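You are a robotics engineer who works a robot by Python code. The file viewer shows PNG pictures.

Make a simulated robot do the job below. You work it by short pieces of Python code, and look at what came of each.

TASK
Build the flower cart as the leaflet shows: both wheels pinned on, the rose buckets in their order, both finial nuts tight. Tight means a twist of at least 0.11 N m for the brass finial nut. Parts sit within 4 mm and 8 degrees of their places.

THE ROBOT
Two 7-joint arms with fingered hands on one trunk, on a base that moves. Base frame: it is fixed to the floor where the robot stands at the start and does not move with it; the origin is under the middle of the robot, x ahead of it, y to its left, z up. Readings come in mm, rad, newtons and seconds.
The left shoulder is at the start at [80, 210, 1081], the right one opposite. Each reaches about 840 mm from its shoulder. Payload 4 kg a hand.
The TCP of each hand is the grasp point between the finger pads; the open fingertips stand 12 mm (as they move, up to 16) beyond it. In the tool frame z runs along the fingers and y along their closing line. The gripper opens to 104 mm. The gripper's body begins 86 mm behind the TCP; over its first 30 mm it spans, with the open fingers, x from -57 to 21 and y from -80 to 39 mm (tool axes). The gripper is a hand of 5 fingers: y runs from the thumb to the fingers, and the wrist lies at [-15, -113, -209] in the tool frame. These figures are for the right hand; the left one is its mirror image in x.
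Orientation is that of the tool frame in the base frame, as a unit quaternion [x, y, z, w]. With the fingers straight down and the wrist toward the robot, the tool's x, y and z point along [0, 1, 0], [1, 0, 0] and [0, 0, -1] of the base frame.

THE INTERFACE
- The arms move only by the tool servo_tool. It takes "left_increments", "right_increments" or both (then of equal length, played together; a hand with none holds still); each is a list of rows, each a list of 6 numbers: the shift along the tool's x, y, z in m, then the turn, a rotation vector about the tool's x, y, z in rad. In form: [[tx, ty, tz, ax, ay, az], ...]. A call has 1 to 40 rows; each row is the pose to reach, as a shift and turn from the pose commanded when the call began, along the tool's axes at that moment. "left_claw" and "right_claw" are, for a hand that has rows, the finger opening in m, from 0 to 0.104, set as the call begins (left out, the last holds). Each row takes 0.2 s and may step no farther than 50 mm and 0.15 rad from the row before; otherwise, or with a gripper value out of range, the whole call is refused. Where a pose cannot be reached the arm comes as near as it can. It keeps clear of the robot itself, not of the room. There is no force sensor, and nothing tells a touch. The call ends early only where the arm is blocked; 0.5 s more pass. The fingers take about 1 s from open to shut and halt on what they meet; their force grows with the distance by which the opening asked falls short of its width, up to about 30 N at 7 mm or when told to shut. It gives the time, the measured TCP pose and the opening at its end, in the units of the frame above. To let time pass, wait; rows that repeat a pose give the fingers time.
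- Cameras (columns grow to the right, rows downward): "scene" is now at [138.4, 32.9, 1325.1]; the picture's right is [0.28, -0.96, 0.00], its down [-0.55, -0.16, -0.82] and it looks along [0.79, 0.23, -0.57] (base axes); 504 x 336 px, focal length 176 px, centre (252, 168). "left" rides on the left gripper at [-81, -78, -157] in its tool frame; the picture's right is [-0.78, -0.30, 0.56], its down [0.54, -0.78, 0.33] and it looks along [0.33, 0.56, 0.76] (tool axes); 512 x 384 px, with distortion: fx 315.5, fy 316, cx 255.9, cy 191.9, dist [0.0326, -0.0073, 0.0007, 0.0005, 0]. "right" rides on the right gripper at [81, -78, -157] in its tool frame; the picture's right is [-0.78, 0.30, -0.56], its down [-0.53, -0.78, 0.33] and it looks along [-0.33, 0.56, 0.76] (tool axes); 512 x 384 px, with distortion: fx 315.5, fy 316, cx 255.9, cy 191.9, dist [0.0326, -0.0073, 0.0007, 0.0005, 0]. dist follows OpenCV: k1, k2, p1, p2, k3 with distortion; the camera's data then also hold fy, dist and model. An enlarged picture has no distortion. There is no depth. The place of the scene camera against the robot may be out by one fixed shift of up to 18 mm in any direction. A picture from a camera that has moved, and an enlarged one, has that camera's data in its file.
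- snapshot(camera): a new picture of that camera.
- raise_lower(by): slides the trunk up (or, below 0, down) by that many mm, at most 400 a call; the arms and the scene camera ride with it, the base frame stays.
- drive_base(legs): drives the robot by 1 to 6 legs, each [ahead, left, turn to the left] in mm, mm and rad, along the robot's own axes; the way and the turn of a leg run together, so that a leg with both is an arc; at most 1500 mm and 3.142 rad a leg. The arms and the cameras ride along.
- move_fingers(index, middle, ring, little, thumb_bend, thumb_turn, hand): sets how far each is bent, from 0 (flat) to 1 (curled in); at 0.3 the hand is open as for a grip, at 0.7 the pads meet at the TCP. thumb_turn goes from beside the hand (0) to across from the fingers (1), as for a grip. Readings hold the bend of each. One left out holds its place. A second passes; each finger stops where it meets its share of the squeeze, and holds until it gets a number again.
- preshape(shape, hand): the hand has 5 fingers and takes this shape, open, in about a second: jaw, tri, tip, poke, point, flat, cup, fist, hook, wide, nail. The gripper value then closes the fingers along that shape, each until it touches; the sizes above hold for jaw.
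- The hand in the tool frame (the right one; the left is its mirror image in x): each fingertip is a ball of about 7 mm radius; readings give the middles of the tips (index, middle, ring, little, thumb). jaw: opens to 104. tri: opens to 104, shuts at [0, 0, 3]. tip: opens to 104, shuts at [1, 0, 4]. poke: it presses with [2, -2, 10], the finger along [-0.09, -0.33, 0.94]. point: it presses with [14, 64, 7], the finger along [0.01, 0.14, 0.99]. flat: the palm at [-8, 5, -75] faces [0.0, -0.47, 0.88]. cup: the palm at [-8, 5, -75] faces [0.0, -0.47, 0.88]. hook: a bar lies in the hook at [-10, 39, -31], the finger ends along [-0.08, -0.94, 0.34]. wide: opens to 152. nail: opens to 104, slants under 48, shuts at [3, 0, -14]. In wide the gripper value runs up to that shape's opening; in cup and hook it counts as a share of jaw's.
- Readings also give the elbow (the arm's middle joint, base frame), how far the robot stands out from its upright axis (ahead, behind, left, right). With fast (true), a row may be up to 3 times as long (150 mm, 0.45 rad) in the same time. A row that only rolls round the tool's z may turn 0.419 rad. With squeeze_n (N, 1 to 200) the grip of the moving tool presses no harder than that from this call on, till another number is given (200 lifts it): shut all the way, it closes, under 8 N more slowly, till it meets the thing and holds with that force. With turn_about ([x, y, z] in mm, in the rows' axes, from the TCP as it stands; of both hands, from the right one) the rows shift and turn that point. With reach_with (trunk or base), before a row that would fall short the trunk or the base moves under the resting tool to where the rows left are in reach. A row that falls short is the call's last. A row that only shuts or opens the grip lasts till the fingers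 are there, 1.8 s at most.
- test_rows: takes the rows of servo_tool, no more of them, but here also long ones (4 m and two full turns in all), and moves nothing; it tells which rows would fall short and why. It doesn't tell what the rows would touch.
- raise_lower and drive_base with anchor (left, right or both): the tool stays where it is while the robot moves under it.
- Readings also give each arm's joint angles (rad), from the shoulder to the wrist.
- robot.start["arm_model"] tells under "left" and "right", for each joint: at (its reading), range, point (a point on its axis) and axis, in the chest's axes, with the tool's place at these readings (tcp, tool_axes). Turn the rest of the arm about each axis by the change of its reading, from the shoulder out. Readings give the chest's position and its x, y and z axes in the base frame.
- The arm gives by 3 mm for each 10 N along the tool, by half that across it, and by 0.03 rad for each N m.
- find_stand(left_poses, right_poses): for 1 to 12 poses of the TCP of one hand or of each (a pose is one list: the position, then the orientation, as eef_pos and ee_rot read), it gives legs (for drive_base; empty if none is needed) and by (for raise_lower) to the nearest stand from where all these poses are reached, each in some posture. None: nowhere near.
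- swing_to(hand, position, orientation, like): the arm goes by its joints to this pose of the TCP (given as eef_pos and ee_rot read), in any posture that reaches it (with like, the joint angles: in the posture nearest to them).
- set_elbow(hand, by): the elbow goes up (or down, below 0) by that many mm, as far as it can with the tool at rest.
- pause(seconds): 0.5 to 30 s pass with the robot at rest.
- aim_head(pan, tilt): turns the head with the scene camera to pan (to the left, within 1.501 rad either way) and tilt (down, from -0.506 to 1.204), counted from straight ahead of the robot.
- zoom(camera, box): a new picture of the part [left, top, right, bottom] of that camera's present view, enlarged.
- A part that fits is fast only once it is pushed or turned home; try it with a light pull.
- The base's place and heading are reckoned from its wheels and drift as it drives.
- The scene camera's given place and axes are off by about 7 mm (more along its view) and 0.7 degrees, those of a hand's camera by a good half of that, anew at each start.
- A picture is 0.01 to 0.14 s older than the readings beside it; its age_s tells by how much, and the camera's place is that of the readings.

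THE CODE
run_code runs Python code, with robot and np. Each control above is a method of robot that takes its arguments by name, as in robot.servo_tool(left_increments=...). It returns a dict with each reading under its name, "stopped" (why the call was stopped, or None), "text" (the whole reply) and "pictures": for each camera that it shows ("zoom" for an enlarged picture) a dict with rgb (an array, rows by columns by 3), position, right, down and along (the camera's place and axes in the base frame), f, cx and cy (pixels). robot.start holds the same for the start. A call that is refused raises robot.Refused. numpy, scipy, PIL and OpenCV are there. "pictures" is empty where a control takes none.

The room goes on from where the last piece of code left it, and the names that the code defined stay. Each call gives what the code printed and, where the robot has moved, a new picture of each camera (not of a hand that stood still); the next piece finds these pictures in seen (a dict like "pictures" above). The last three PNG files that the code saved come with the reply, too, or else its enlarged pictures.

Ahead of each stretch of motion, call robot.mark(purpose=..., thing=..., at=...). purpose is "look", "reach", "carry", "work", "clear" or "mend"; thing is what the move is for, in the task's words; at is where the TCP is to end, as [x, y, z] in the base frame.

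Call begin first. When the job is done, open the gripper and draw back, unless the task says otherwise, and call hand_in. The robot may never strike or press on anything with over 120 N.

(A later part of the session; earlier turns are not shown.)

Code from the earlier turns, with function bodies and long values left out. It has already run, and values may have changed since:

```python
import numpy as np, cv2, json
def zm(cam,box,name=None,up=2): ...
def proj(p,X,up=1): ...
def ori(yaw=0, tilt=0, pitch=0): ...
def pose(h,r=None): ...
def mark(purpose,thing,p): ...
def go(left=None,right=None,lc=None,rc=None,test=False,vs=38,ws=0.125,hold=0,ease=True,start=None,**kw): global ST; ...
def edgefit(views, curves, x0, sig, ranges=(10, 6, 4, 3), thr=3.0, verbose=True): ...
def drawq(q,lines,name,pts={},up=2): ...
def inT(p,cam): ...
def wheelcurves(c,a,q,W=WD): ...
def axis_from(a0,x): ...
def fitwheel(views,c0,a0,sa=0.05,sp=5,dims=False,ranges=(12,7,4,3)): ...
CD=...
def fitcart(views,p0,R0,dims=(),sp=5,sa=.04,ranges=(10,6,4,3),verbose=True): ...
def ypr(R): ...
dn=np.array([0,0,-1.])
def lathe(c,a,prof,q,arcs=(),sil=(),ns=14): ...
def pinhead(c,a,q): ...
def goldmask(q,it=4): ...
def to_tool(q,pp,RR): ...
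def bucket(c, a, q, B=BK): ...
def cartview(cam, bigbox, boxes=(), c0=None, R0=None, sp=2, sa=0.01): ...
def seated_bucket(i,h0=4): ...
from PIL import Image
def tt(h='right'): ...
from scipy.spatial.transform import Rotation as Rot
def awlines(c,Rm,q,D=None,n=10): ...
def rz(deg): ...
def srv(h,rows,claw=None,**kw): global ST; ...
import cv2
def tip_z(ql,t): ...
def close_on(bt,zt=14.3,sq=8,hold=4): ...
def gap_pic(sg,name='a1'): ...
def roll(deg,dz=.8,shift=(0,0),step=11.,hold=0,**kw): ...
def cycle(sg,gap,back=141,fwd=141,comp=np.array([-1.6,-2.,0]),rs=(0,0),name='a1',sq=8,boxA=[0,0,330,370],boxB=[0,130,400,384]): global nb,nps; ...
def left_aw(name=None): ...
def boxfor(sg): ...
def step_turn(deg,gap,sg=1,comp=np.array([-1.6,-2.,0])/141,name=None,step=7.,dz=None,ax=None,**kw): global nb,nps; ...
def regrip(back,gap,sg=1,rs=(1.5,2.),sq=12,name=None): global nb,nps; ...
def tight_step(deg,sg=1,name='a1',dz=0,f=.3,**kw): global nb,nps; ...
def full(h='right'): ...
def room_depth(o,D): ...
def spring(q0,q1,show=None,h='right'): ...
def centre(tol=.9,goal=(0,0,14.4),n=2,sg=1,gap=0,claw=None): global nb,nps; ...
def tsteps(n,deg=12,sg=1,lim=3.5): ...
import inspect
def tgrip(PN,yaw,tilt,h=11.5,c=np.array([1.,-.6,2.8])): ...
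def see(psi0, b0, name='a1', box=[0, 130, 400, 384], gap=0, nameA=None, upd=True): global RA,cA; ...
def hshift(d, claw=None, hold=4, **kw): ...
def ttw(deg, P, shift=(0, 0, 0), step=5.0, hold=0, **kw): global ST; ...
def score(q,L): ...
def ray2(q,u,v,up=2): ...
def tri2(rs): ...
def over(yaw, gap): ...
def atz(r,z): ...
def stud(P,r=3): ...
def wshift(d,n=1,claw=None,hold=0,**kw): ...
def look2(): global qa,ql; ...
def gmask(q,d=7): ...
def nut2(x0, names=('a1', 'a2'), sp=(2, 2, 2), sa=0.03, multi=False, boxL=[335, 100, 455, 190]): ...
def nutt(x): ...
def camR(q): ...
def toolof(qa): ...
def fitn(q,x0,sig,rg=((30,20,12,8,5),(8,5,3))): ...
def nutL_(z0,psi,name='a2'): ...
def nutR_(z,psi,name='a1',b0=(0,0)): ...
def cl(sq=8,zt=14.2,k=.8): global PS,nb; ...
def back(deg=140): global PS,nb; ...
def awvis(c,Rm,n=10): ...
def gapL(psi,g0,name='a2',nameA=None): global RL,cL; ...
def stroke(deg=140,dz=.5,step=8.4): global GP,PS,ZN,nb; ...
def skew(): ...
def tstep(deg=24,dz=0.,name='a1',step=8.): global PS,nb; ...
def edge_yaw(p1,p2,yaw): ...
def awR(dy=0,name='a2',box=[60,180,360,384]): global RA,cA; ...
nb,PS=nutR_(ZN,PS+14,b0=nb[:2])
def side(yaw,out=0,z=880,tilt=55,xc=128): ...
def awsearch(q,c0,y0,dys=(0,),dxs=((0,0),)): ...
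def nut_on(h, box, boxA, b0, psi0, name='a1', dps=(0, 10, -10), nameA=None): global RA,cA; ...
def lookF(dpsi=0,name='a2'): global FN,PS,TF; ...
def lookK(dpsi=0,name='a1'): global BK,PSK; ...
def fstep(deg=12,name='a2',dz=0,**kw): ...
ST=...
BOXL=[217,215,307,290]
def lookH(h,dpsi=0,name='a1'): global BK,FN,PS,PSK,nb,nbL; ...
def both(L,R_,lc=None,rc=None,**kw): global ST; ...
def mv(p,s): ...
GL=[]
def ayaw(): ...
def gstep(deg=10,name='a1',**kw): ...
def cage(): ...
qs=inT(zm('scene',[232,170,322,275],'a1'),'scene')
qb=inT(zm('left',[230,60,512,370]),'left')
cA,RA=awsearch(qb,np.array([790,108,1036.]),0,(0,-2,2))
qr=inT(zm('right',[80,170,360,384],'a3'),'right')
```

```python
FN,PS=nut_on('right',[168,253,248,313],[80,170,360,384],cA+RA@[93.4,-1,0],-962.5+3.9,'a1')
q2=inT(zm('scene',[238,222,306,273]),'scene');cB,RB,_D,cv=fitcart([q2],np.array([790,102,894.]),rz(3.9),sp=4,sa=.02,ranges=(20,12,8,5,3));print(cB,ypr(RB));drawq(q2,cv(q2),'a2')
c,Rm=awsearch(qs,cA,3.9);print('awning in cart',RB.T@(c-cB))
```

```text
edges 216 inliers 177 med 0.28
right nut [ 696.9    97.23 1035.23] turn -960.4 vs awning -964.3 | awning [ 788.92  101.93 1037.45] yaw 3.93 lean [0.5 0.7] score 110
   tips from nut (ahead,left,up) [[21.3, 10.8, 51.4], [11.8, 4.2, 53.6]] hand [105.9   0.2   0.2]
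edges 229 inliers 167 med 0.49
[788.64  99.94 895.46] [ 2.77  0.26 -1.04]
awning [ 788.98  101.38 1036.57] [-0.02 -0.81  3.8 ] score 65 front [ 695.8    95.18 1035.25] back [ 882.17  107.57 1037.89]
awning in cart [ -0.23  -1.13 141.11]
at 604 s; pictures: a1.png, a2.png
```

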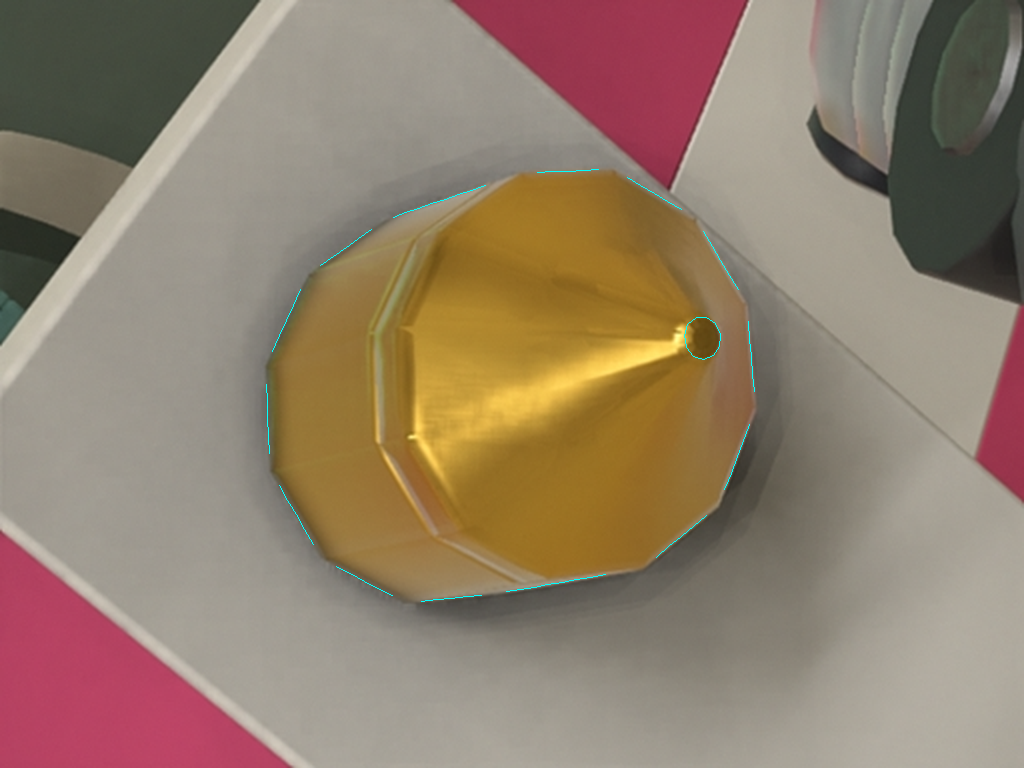

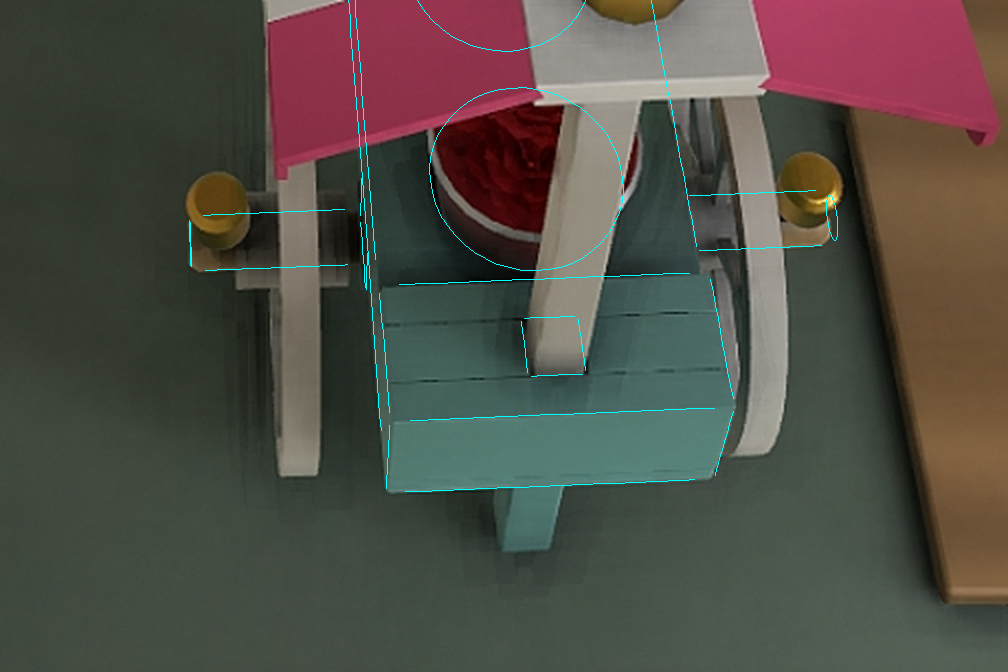

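```python
mark('work','back post',pose('left')[0]-[0,0,2])
PL=[]
def rec(tag):
    lookH('left',0,None);qa=inT(zm('left',BOXL),'left');PL.append((tag,pose('left')[0][2],nbL.copy(),qa,tt('left')))
rec(4.5)
for k in (6.5,8.5):
    srv('left',[[0,0,2,0,0,0]]);rec(k)
for t_,z_,n_,q_,T_ in PL:print(t_,round(z_,1),n_.round(2),T_)
im=np.hstack([p[3]['rgb'] for p in PL]);Image.fromarray(im).save('a1.png')
```

```text
edges 206 inliers 174 med 0.33
left nut [ 883.93  105.71 1035.58] turn 18.4 vs awning 14.5 | awning [ 790.56  100.59 1036.36] yaw 3.87 lean [0.5 0.3] score 76
   tips from nut (ahead,left,up) [[11.4, -12.3, 10.6], [-17.3, -3.2, 11.3]] hand [-92.3   0.1   0.4]
   nut in tool [ 2.03  0.44 14.22] [[-8.7, 12.6, 3.9], [9.0, 11.7, 4.3], [0.4, -16.1, 3.0]] vs hand 20.6
left [ 880.2  107.  1050. ] [-92.3   0.1   0.4] w 12.5 stopped None
edges 206 inliers 174 med 0.26
left nut [ 883.58  104.17 1035.49] turn 15.7 vs awning 11.9 | awning [ 790.28   99.19 1036.35] yaw 3.79 lean [0.5 0.2] score 75
   tips from nut (ahead,left,up) [[9.9, -12.2, 10.7], [-18.8, -3.1, 11.4]] hand [-92.3   0.1   0.4]
   nut in tool [ 1.97  0.43 14.18] [[-8.7, 12.6, 3.9], [9.0, 11.7, 4.3], [0.4, -16.1, 3.0]] vs hand 17.9
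left [ 880.1  106.8 1049.9] [-92.3   0.3   0.5] w 12.5 stopped None
edges 203 inliers 172 med 0.24
left nut [ 883.59  103.88 1035.36] turn 16.4 vs awning 12.6 | awning [ 790.24   98.91 1036.17] yaw 3.77 lean [0.5 0.1] score 77
   tips from nut (ahead,left,up) [[9.8, -12.2, 10.7], [-18.9, -3.1, 11.4]] hand [-92.3   0.3   0.5]
   nut in tool [ 2.02  0.44 14.17] [[-8.7, 12.6, 3.9], [9.0, 11.7, 4.3], [0.4, -16.1, 3.0]] vs hand 18.6
4.5 1050.0 [ 2.03  0.44 14.22] [[-8.7, 12.6, 3.9], [9.0, 11.7, 4.3], [0.4, -16.1, 3.0]]
6.5 1050.0 [ 1.97  0.43 14.18] [[-8.7, 12.6, 3.9], [9.0, 11.7, 4.3], [0.4, -16.1, 3.0]]
8.5 1049.9 [ 2.02  0.44 14.17] [[-8.7, 12.6, 3.9], [9.0, 11.7, 4.3], [0.4, -16.1, 3.0]]
at 605 s; pictures: scene, a1.png
```

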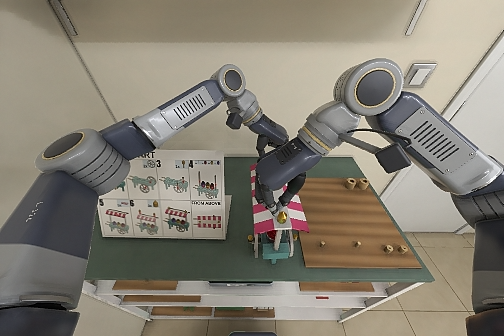

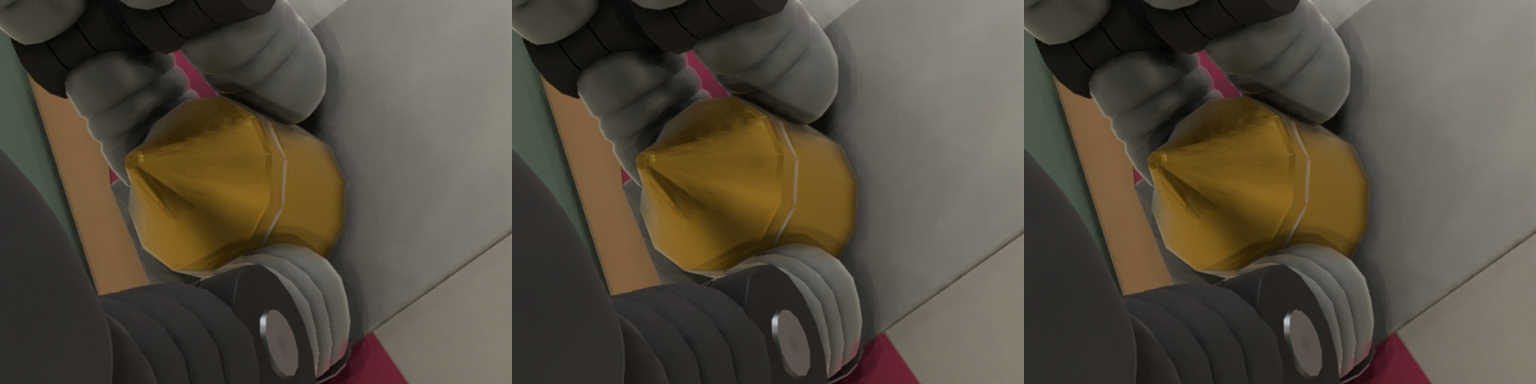

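```python
mark('clear','back brass finial nut',pose('left')[0]+[0,0,50])
srv('left',[[0]*6]*2,claw=0,squeeze_n=4);rec('sq4')
if PL[-1][2][2]>13.4:
    srv('left',[[0]*6]*2,claw=26);rec('open')
for t_,z_,n_,q_,T_ in PL:print(t_,round(z_,1),n_.round(2),T_)
im=np.hstack([p[3]['rgb'] for p in PL[-3:]]);Image.fromarray(im).save('a1.png')
```

```text
left [ 880.2  106.8 1049.5] [-92.3   0.2   0.4] w 15.2 stopped None
edges 199 inliers 160 med 0.27
left nut [ 883.84  104.15 1035.42] turn 17.4 vs awning 13.7 | awning [ 790.46   99.42 1036.37] yaw 3.7 lean [0.6 0.3] score 81
   tips from nut (ahead,left,up) [[10.1, -12.4, 10.2], [-19.4, -4.2, 10.4]] hand [-92.3   0.2   0.4]
   nut in tool [ 2.17  0.13 13.8 ] [[-8.7, 12.6, 3.9], [8.4, 11.7, 3.3], [-0.5, -16.9, 3.6]] vs hand 19.6
left [ 882.4  106.6 1047.3] [-92.3   0.1   0.6] w 26.6 stopped None
edges 203 inliers 173 med 0.3
left nut [ 882.93  103.01 1034.61] turn 17.0 vs awning 13.1 | awning [ 789.6    97.82 1035.3 ] yaw 3.85 lean [ 0.5 -0.7] score 101
   tips from nut (ahead,left,up) [[11.9, -9.5, 10.0], [-24.8, -0.4, 10.5]] hand [-92.3   0.1   0.6]
   nut in tool [ 1.97  2.87 12.47] [[-8.8, 15.5, 2.8], [9.4, 17.7, 3.2], [0.3, -21.2, 2.0]] vs hand 19.3
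4.5 1050.0 [ 2.03  0.44 14.22] [[-8.7, 12.6, 3.9], [9.0, 11.7, 4.3], [0.4, -16.1, 3.0]]
6.5 1050.0 [ 1.97  0.43 14.18] [[-8.7, 12.6, 3.9], [9.0, 11.7, 4.3], [0.4, -16.1, 3.0]]
8.5 1049.9 [ 2.02  0.44 14.17] [[-8.7, 12.6, 3.9], [9.0, 11.7, 4.3], [0.4, -16.1, 3.0]]
sq4 1049.5 [ 2.17  0.13 13.8 ] [[-8.7, 12.6, 3.9], [8.4, 11.7, 3.3], [-0.5, -16.9, 3.6]]
open 1047.3 [ 1.97  2.87 12.47] [[-8.8, 15.5, 2.8], [9.4, 17.7, 3.2], [0.3, -21.2, 2.0]]
at 607 s; pictures: scene, left, a1.png
```

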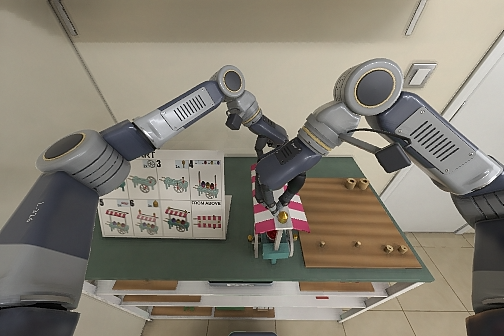

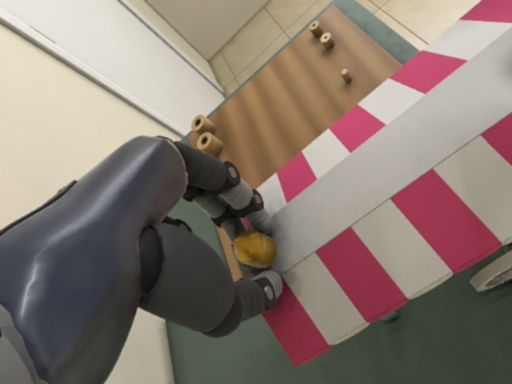

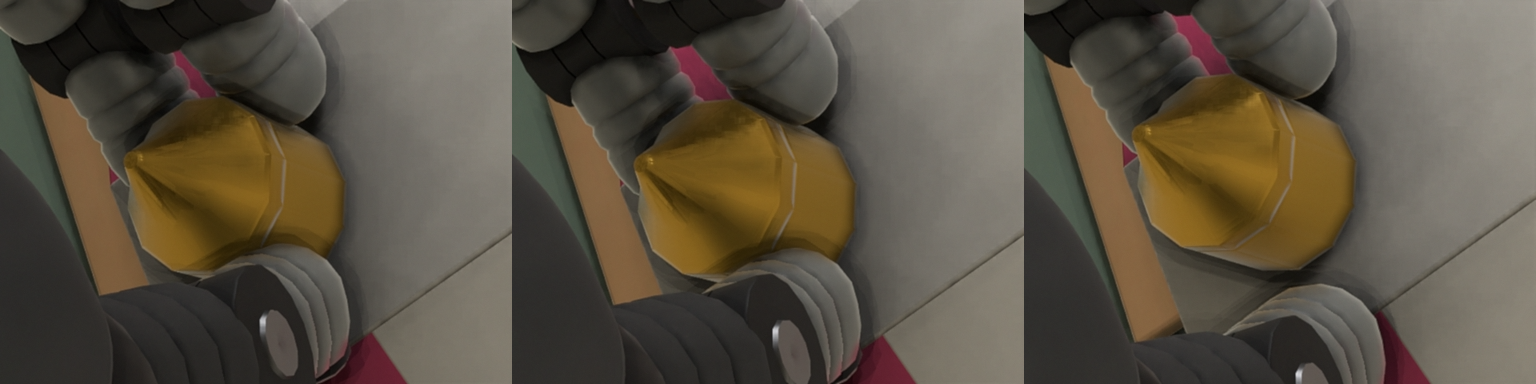

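```python
mark('clear','flower cart',np.array([700,-130,1010.]))
srv('left',[[0,0,-5,0,0,0],[0,.8,-10,0,0,0],[.5,1.5,-18,0,0,0],[1,2,-32,0,0,0],[1,2,-48,0,0,0],[1,2,-60,0,0,0]])
pp,RR=pose('right')
WR=[((690,20,1095),ori(90)),((700,-130,1020),ori(68))];WL=[((820,200,1125),ori(-82)),((720,320,1120),ori(-68))]
t=go(left=WL,right=WR,test=True)
if 'every row' in t['text']:go(left=WL,right=WR,lc=90,rc=90)
```

```text
left [ 884.4  104.1 1101.6] [-92.3  -0.    0.1] w 28.3 stopped None
9 rows: every row is in reach
left fingertips at the last pose, as now bent (base frame): [[542.0, 557.0, 1116.0], [554.0, 569.0, 1116.0], [546.0, 599.0, 1176.0], [553.0, 608.0, 1182.0], [519.0, 591.0, 1118.0]]
right fingertips at the last pose, as now bent (base frame): [[687.0, 159.0, 1016.0], [705.0, 157.0, 1017.0], [721.0, 149.0, 1079.0], [732.0, 148.0, 1085.0], [694.0, 150.0, 1018.0]]
9 rows
left [ 716.4  321.4 1119.3] [-67.8   0.1   0. ] w 89.6 q [ 1.1   1.66 -0.94  1.86  2.06 -1.52 -0.27] elb [ 533.  640. 1174.]
right [ 700.9 -133.3 1019. ] [68.  -0.2 -0. ] w 90.6 q [ 1.45  1.25 -1.02  1.9   1.88 -1.7  -0.69] elb [ 443. -340. 1056.]
  err [-3.6  1.4 -0.7] [-0.   -0.11  0.24]
  err [ 0.9 -3.3 -1. ] [-0.09 -0.21 -0.  ]
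at 611 s; pictures: scene, right, left
```

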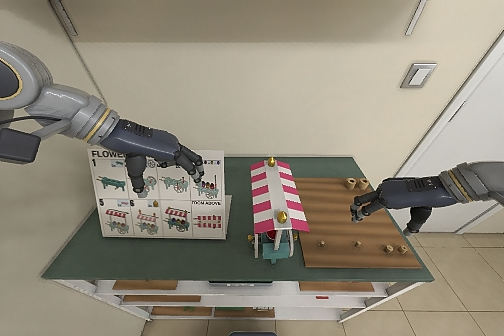

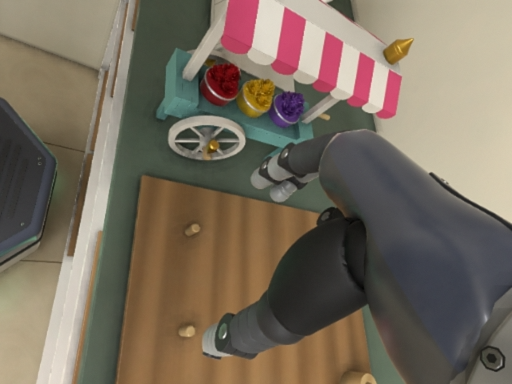

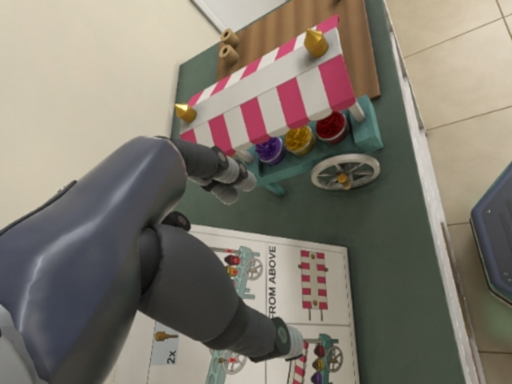

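```python
qR=inT(zm('right',[145,10,345,175],'a1'),'right');qL=inT(zm('left',[235,80,400,205],'a2'),'left');qS=inT(zm('scene',[232,150,332,272],'a3'),'scene')
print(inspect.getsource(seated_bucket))
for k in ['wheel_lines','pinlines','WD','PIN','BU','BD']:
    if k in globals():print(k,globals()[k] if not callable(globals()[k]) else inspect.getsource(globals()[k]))
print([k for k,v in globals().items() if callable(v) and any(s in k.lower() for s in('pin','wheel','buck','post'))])
```

```text
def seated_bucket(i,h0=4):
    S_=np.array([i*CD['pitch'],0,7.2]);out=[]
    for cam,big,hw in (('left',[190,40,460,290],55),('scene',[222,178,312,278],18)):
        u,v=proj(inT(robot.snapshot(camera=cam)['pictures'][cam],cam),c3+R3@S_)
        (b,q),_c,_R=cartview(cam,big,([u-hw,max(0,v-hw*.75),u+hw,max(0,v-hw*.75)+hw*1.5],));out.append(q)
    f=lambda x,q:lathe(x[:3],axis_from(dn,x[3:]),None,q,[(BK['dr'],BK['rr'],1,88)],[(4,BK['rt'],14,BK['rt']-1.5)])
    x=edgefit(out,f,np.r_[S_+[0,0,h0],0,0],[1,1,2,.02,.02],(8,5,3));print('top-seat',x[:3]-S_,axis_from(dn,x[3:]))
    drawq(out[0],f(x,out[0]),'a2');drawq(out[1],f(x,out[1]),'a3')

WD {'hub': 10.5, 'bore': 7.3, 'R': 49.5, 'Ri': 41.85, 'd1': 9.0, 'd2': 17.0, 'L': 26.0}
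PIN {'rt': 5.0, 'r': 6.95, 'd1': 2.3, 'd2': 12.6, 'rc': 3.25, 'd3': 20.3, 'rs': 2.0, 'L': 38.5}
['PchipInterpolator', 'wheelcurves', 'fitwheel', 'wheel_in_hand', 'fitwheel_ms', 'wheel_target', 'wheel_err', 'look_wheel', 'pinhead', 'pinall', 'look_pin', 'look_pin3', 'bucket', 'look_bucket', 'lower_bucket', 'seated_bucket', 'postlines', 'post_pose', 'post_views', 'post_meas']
at 611 s; pictures: a1.png, a2.png, a3.png
```

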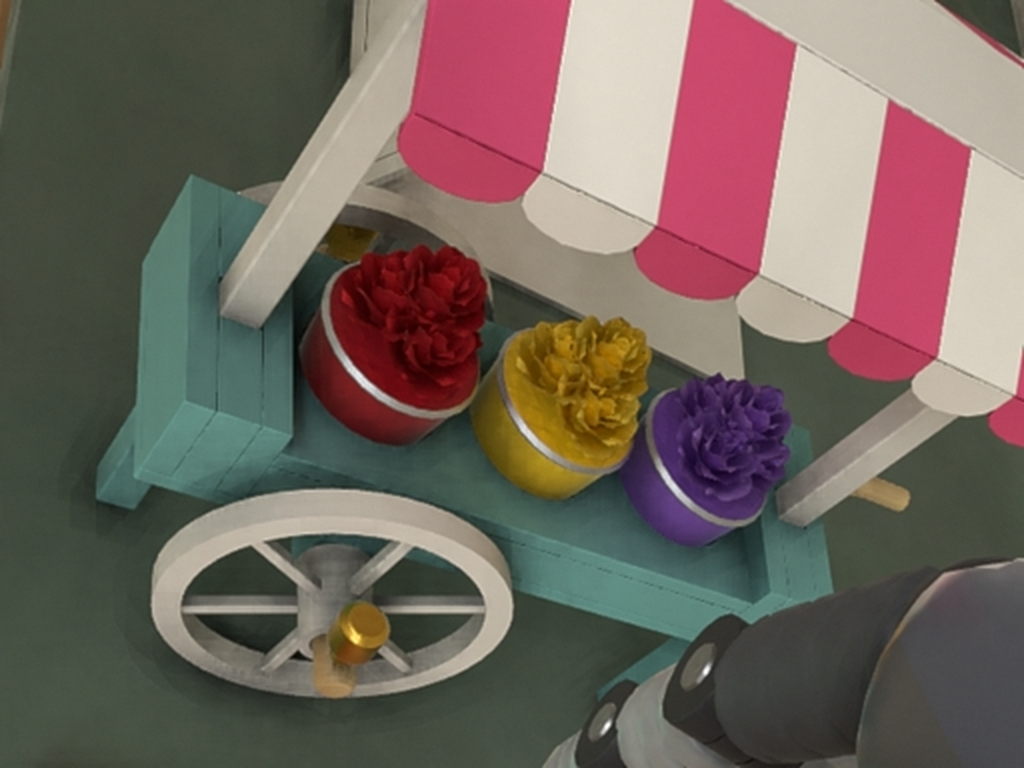

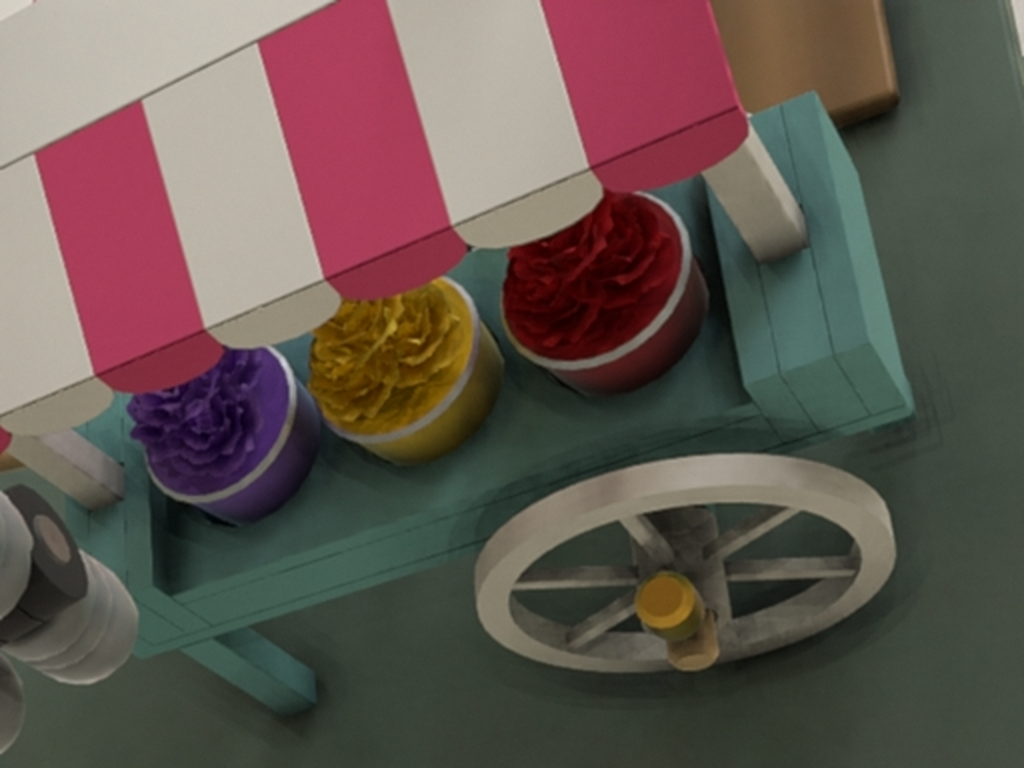

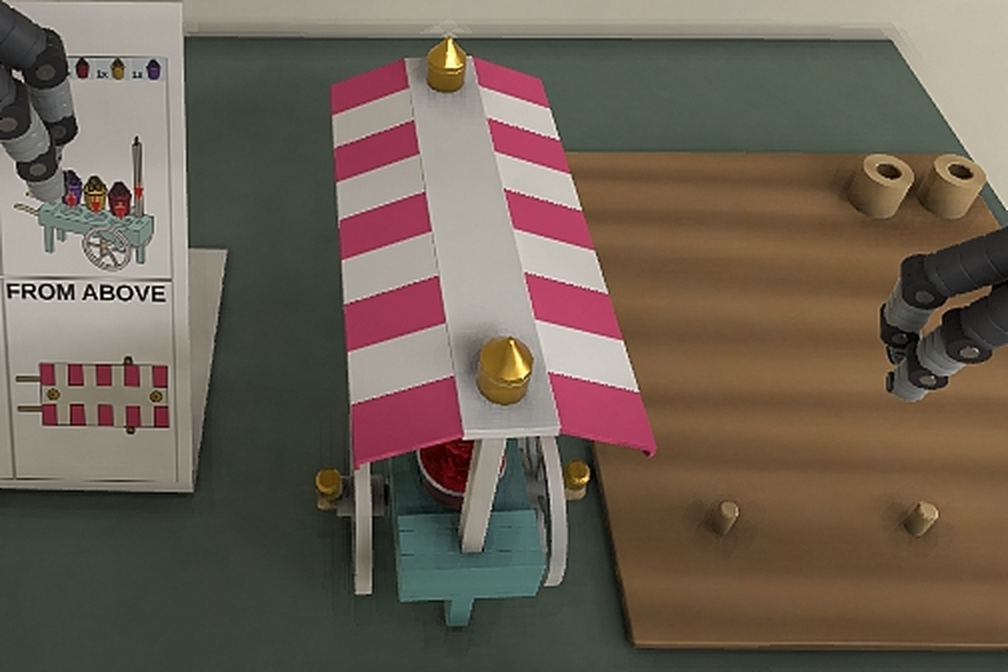

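```python
BKD=bucket.__defaults__[0]
V={}
spec={'right':([145,30,335,172],[[160,105,255,176],[190,55,315,135]]),'left':([240,80,400,200],[[303,143,388,206],[245,100,360,180]]),'scene':([238,222,306,273],[[243,228,279,260],[272,228,304,260]])}
for cam,(big,bx) in spec.items():
    (b,*qq),c_,R_=cartview(cam,big,bx,c0=np.array([789,99,895.]),R0=rz(3.5),sp=3,sa=.02);V[cam]=(b,*qq)
    qa=to_tool(inT(zm(cam,{'right':[200,0,420,140],'left':[170,10,380,170],'scene':[232,150,322,245]}[cam]),cam),c_,R_)
    f=lambda x,q:(awlines(x[:3],Rot.from_rotvec(x[3:]).as_matrix()@rz(180),q))
    x=edgefit([qa],f,np.r_[0,0,141,0,0,0],[2,2,2,.01,.01,.01],(12,8,5,3));print('  awning in cart',x[:3],np.degrees(x[3:]).round(1))
for s,h,i in ((-1,'right',2),(1,'left',1)):
    vs=[V[h][1],V['scene'][i]];a0=np.array([0,-s,0.])
    c,a,_=fitwheel(vs,np.array([CD['ax'],s*63,CD['az']]),a0,sp=2,sa=.03,ranges=(10,6,4,3));print(h,'wheel outer hub face',c,'axis',a)
    vp=[dict(v,mask=goldmask(v,3)) for v in vs];f=lambda x,q:pinhead(x[:3],axis_from(dn,x[3:5]),q)
    H=np.array([CD['ax'],s*CD['ph'],CD['az']+6]);x=edgefit(vp,f,np.r_[H+[0,0,20.3],0,0],[1,1,2,.02,.02],(10,6,4,3,2));print(h,'pin top over axle top',x[:3]-H,axis_from(dn,x[3:5]))
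    drawq(vs[0],wheelcurves(c,a,vs[0])+f(x,vs[0]),'a1' if s<0 else 'a2')
LL=[]
for i in (-1,0,1):
    S_=np.array([i*CD['pitch'],0,7.2]);f=lambda x,q:lathe(x[:3],axis_from(dn,x[3:]),None,q,[(BKD['dr'],BKD['rr'],1,88)],[(4,BKD['rt'],14,BKD['rt']-1.5)])
    x=edgefit([V['right'][2],V['left'][2]],f,np.r_[S_,0,0],[1,1,2,.02,.02],(8,5,3));print('bucket',i,x[:3]-S_,axis_from(dn,x[3:]));LL+=f(x,V['right'][2])
drawq(V['right'][2],LL,'a3')
```

```text
right cart [789.52 101.07 895.1 ] [3.33 0.17 0.1 ]
edges 293 inliers 220 med 0.26
  awning in cart [  1.82   2.1  140.43] [-0.2 -0.1  0.3]
left cart [790.98  99.81 894.76] [ 3.29  0.16 -0.02]
edges 397 inliers 354 med 0.25
  awning in cart [  0.34  -0.22 141.24] [0.3 0.  0.4]
scene cart [790.01  99.94 891.92] [ 3.24  0.27 -0.05]
edges 453 inliers 395 med 0.2
  awning in cart [ -0.17   0.62 142.46] [ 0.2 -0.2  0.5]
edges 497 inliers 442 med 0.18
right wheel outer hub face [-44.81 -62.19 -46.54] axis [-0.01  1.   -0.  ]
edges 111 inliers 81 med 0.61
right pin top over axle top [-0.36 -1.17 20.04] [-0.15  0.01 -0.99]
edges 560 inliers 487 med 0.23
left wheel outer hub face [-45.07  64.77 -46.38] axis [-0.01 -1.   -0.  ]
edges 186 inliers 174 med 0.22
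left pin top over axle top [-2.42  2.58 20.62] [ 0.09 -0.09 -0.99]
edges 96 inliers 92 med 0.29
bucket -1 [ 0.22 -0.45  3.45] [-0.01 -0.01 -1.  ]
edges 95 inliers 92 med 0.25
bucket 0 [ 0.38 -0.08  3.41] [-0.01 -0.01 -1.  ]
edges 96 inliers 89 med 0.25
bucket 1 [-0.79 -1.05  3.42] [-0.01 -0.01 -1.  ]
at 611 s; pictures: a1.png, a2.png, a3.png
```

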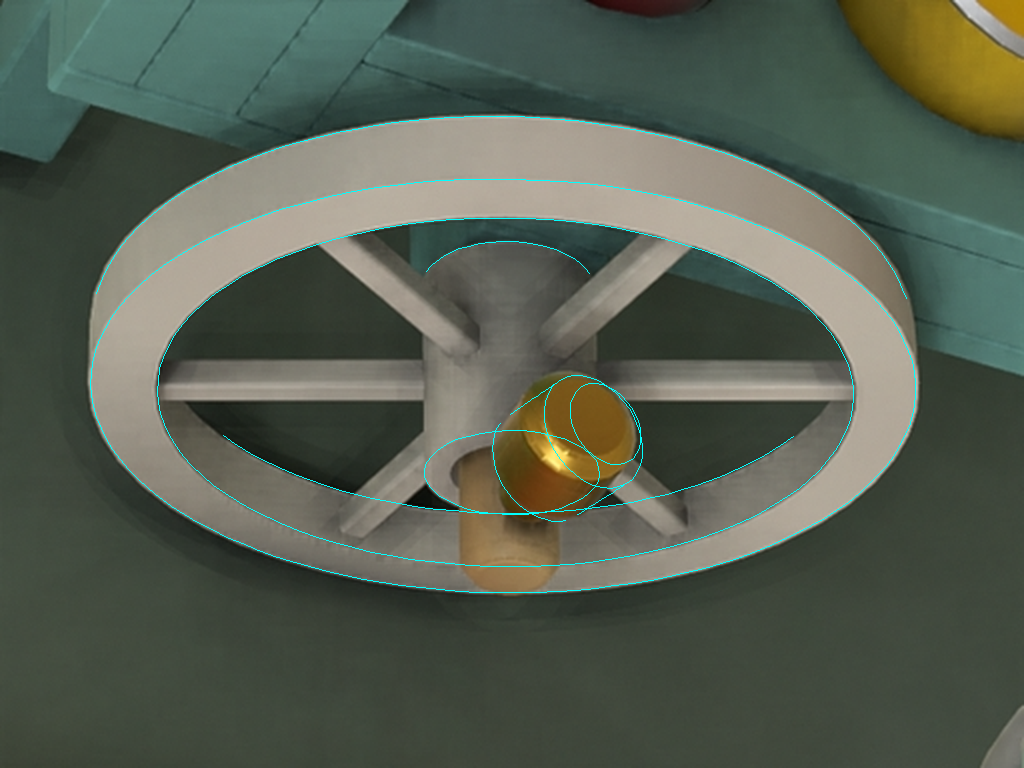

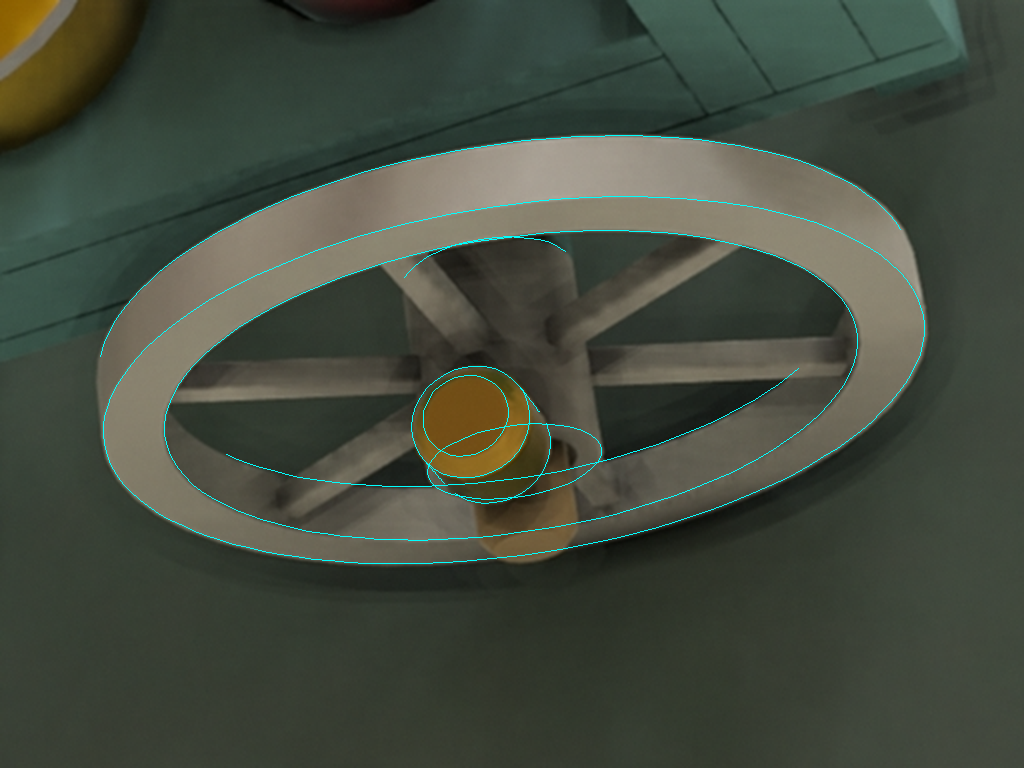

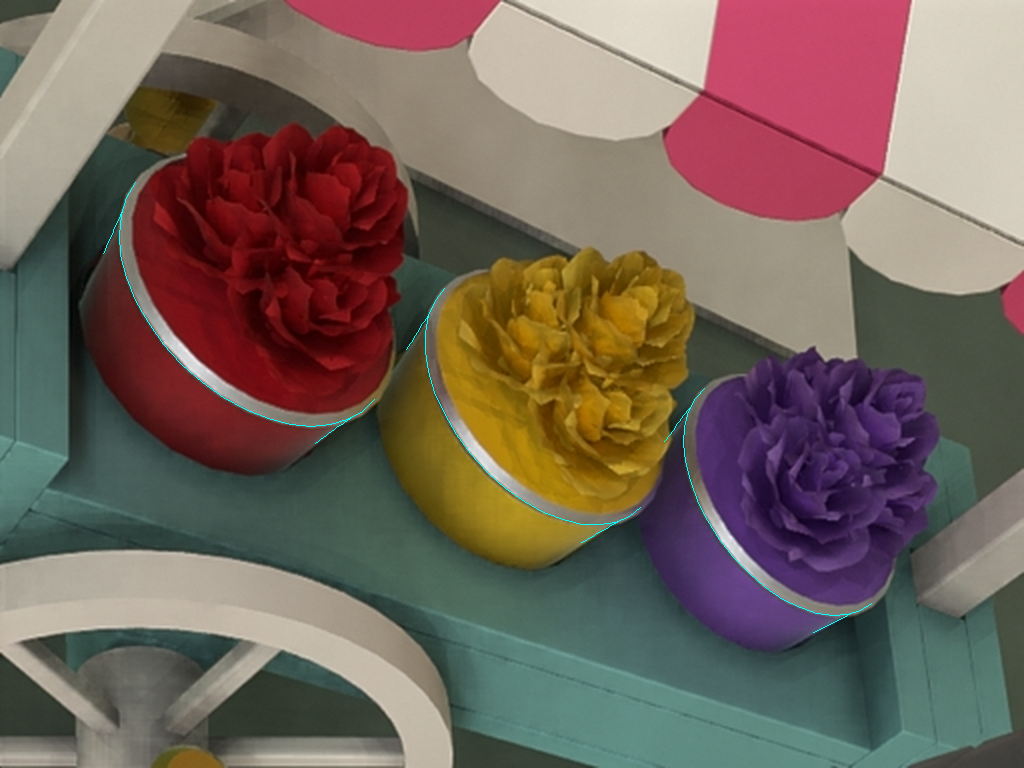

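```python
CP={}
for cam,(big,bx) in spec.items():
    (b,),c_,R_=cartview(cam,big,(),c0=np.array([790,100,894.]),R0=rz(3.3),sp=3,sa=.02);CP[cam]=(c_,R_)
def pinview(cam,s,w):
    c_,R_=CP[cam];u,v=proj(inT(robot.snapshot(camera=cam)['pictures'][cam],cam),c_+R_@np.array([CD['ax'],s*CD['ph'],CD['az']+12]))
    hh=w*(.75 if cam!='scene' else 2/3);q=to_tool(inT(zm(cam,[u-w,v-hh,u+w,v+hh]),cam),c_,R_);return q
ims=[]
for s,h in ((1,'left'),(-1,'right')):
    vs=[pinview(h,s,22),pinview('scene',s,10)]
    H=np.array([CD['ax'],s*CD['ph'],CD['az']+6]);vp=[dict(v,mask=goldmask(v,7)) for v in vs]
    f=lambda x,q:pinhead(x[:3],axis_from(dn,x[3:5]),q)
    for x0 in (np.r_[H+[0,0,20.3],0,0],np.r_[H+[-2,s*2,20.3],0,0]):
        x=edgefit(vp,f,x0,[1,1,1,.05,.05],(24,14,8,5,3));a=axis_from(dn,x[3:5]);print(h,'top',x[:3]-H,'axis',a.round(3),'tilt',np.degrees(np.arccos(-a[2])).round(1),'at axle centre',x[:3]+a*26.3-H)
    for k,v in enumerate(vs):
        drawq(v,f(x,v)+[np.array([H-[0,0,12],H+[0,0,20.3]])],'t');ims.append(Image.open('t.png').convert('RGB').resize((760,560)).copy())
for n,k in (('a1',0),('a2',2)):Image.fromarray(np.hstack([np.array(ims[k]),np.array(ims[k+1])])).save(n+'.png')
import os;os.remove('t.png')
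```

```text
right cart [789.5  101.12 895.15] [ 3.25  0.22 -0.04]
left cart [791.    99.81 894.89] [3.2  0.28 0.03]
scene cart [789.66  99.94 892.94] [ 3.06  0.26 -0.24]
edges 197 inliers 180 med 0.25
left top [-2.49  2.46 20.09] axis [ 0.09 -0.09 -0.99] tilt 7.4 at axle centre [-0.1   0.08 -5.99]
edges 197 inliers 180 med 0.26
left top [-2.49  2.47 20.1 ] axis [ 0.09 -0.09 -0.99] tilt 7.4 at axle centre [-0.1   0.07 -5.99]
edges 201 inliers 149 med 0.53
right top [-2.74 -0.79 19.57] axis [ 0.13  0.01 -0.99] tilt 7.6 at axle centre [ 0.74 -0.52 -6.5 ]
edges 201 inliers 147 med 0.51
right top [-2.74 -0.79 19.57] axis [ 0.13  0.01 -0.99] tilt 7.6 at axle centre [ 0.73 -0.51 -6.5 ]
at 611 s; pictures: a1.png, a2.png
```

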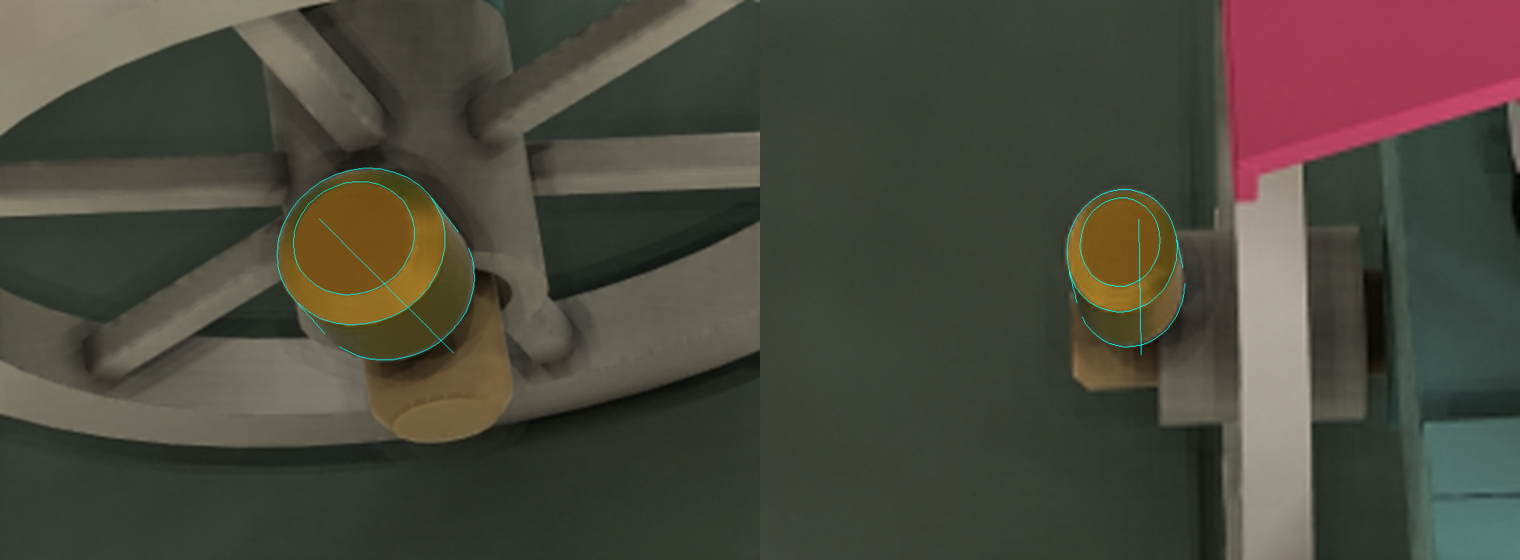

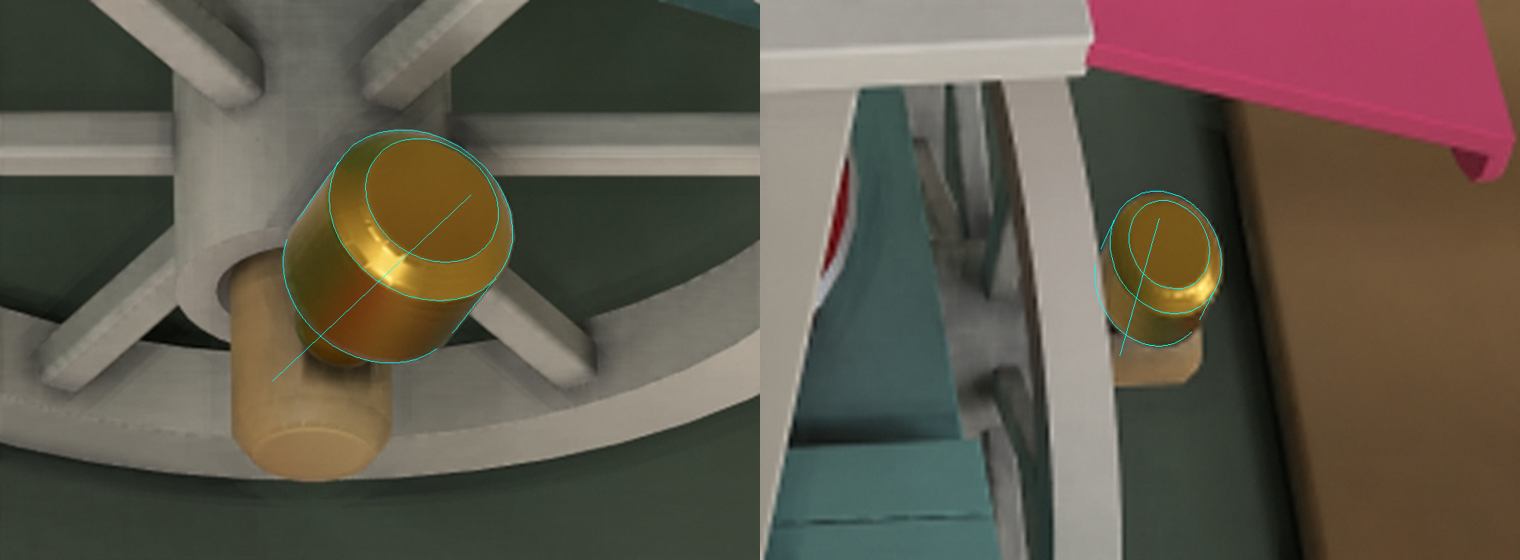

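```python
def gm2(q,d=9):
    hsv=cv2.cvtColor(q['rgb'],cv2.COLOR_RGB2HSV).astype(int);m=(hsv[...,0]>10)&(hsv[...,0]<34)&(hsv[...,1]>165)
    m=cv2.morphologyEx(m.astype(np.uint8),cv2.MORPH_CLOSE,np.ones((15,15),np.uint8));return cv2.dilate(m,np.ones((d,d),np.uint8))>0
PV={}
for s,h in ((1,'left'),(-1,'right')):
    PV[s]=[dict(v,mask=gm2(v),s=s) for v in (pinview(h,s,30),pinview(h,s,42),pinview('scene',s,14),pinview('scene',s,24))]
Hs={s:np.array([CD['ax'],s*CD['ph'],CD['az']+6]) for s in (1,-1)}
def pm(x,q):
    o=0 if q['s']>0 else 5;c=x[o:o+3];a=np.r_[x[o+3:o+5],-1];a=a/np.linalg.norm(a);rt,r,d1,d2=x[10:14]
    return lathe(c,a,None,q,[(0,rt,0,0),(d1,r,0,0),(d2,r,1,75)],[(d1,r,d2,r)])
x0=np.r_[Hs[1]+[-2.5,2.5,20.1],.09,-.09,Hs[-1]+[-2.7,-.8,19.8],.12,.01,5,6.95,2.3,12.6]
for use in ((0,1,2,3),(0,1),(2,3)):
    x=edgefit([PV[s][k] for s in (1,-1) for k in use],pm,x0,[.7]*3+[.05]*2+[.7]*3+[.05]*2+[.15 if len(use)==4 else .002]*4,(8,5,3,2))
    if len(use)==4:x0=x.copy()
    for s,o in ((1,0),(-1,5)):print(use,s,'top',x[o:o+3]-Hs[s],'lean',np.degrees(x[o+3:o+5]).round(1),'tilt',np.degrees(np.arctan(np.hypot(*x[o+3:o+5]))).round(2))
    print(x[10:])
drawq(PV[-1][0],pm(x0,PV[-1][0]),'a1');drawq(PV[-1][2],pm(x0,PV[-1][2]),'a2')
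```

```text
edges 733 inliers 645 med 0.26
(0, 1, 2, 3) 1 top [-2.51  2.57 21.43] lean [ 4.9 -4.9] tilt 6.88
(0, 1, 2, 3) -1 top [-2.9  -0.77 20.64] lean [7.1 0.3] tilt 7.08
[ 5.52  6.98  3.49 13.53]
edges 357 inliers 317 med 0.26
(0, 1) 1 top [-2.57  2.69 21.68] lean [ 4.8 -4.7] tilt 6.68
(0, 1) -1 top [-2.91 -0.78 20.63] lean [7.6 0.7] tilt 7.59
[ 5.52  6.98  3.49 13.53]
edges 378 inliers 335 med 0.29
(2, 3) 1 top [-2.52  2.57 21.49] lean [ 5.  -5.1] tilt 7.08
(2, 3) -1 top [-2.82 -0.77 20.49] lean [ 6.3 -0.3] tilt 6.26
[ 5.52  6.98  3.49 13.53]
at 611 s; pictures: a1.png, a2.png
```

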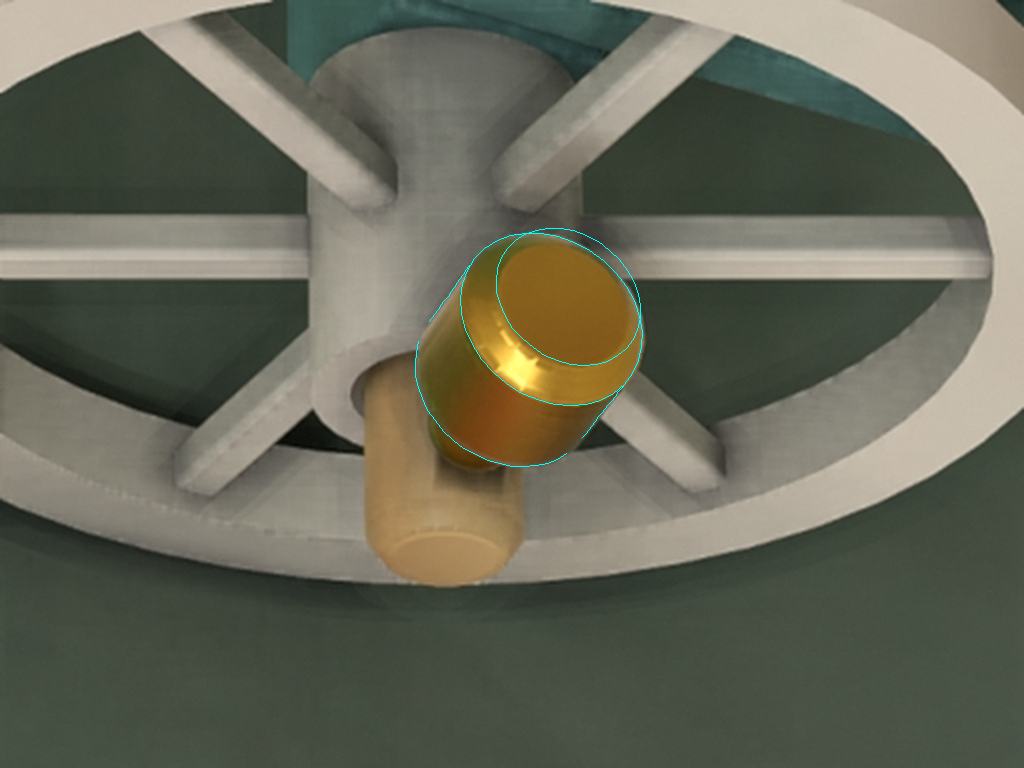

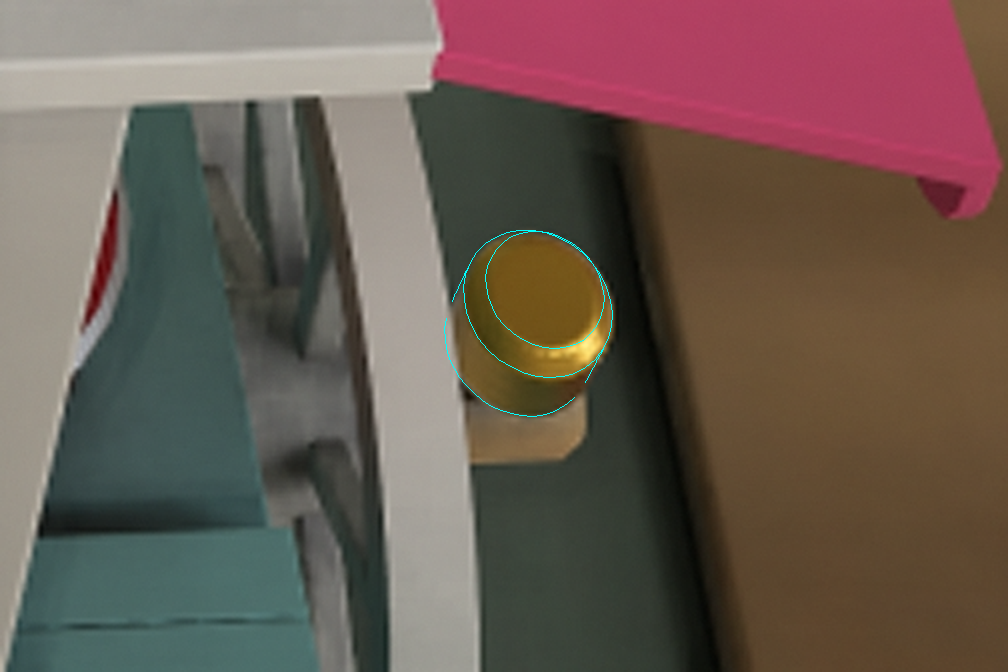

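Request:
hand_in()

```text
Handed in.
```

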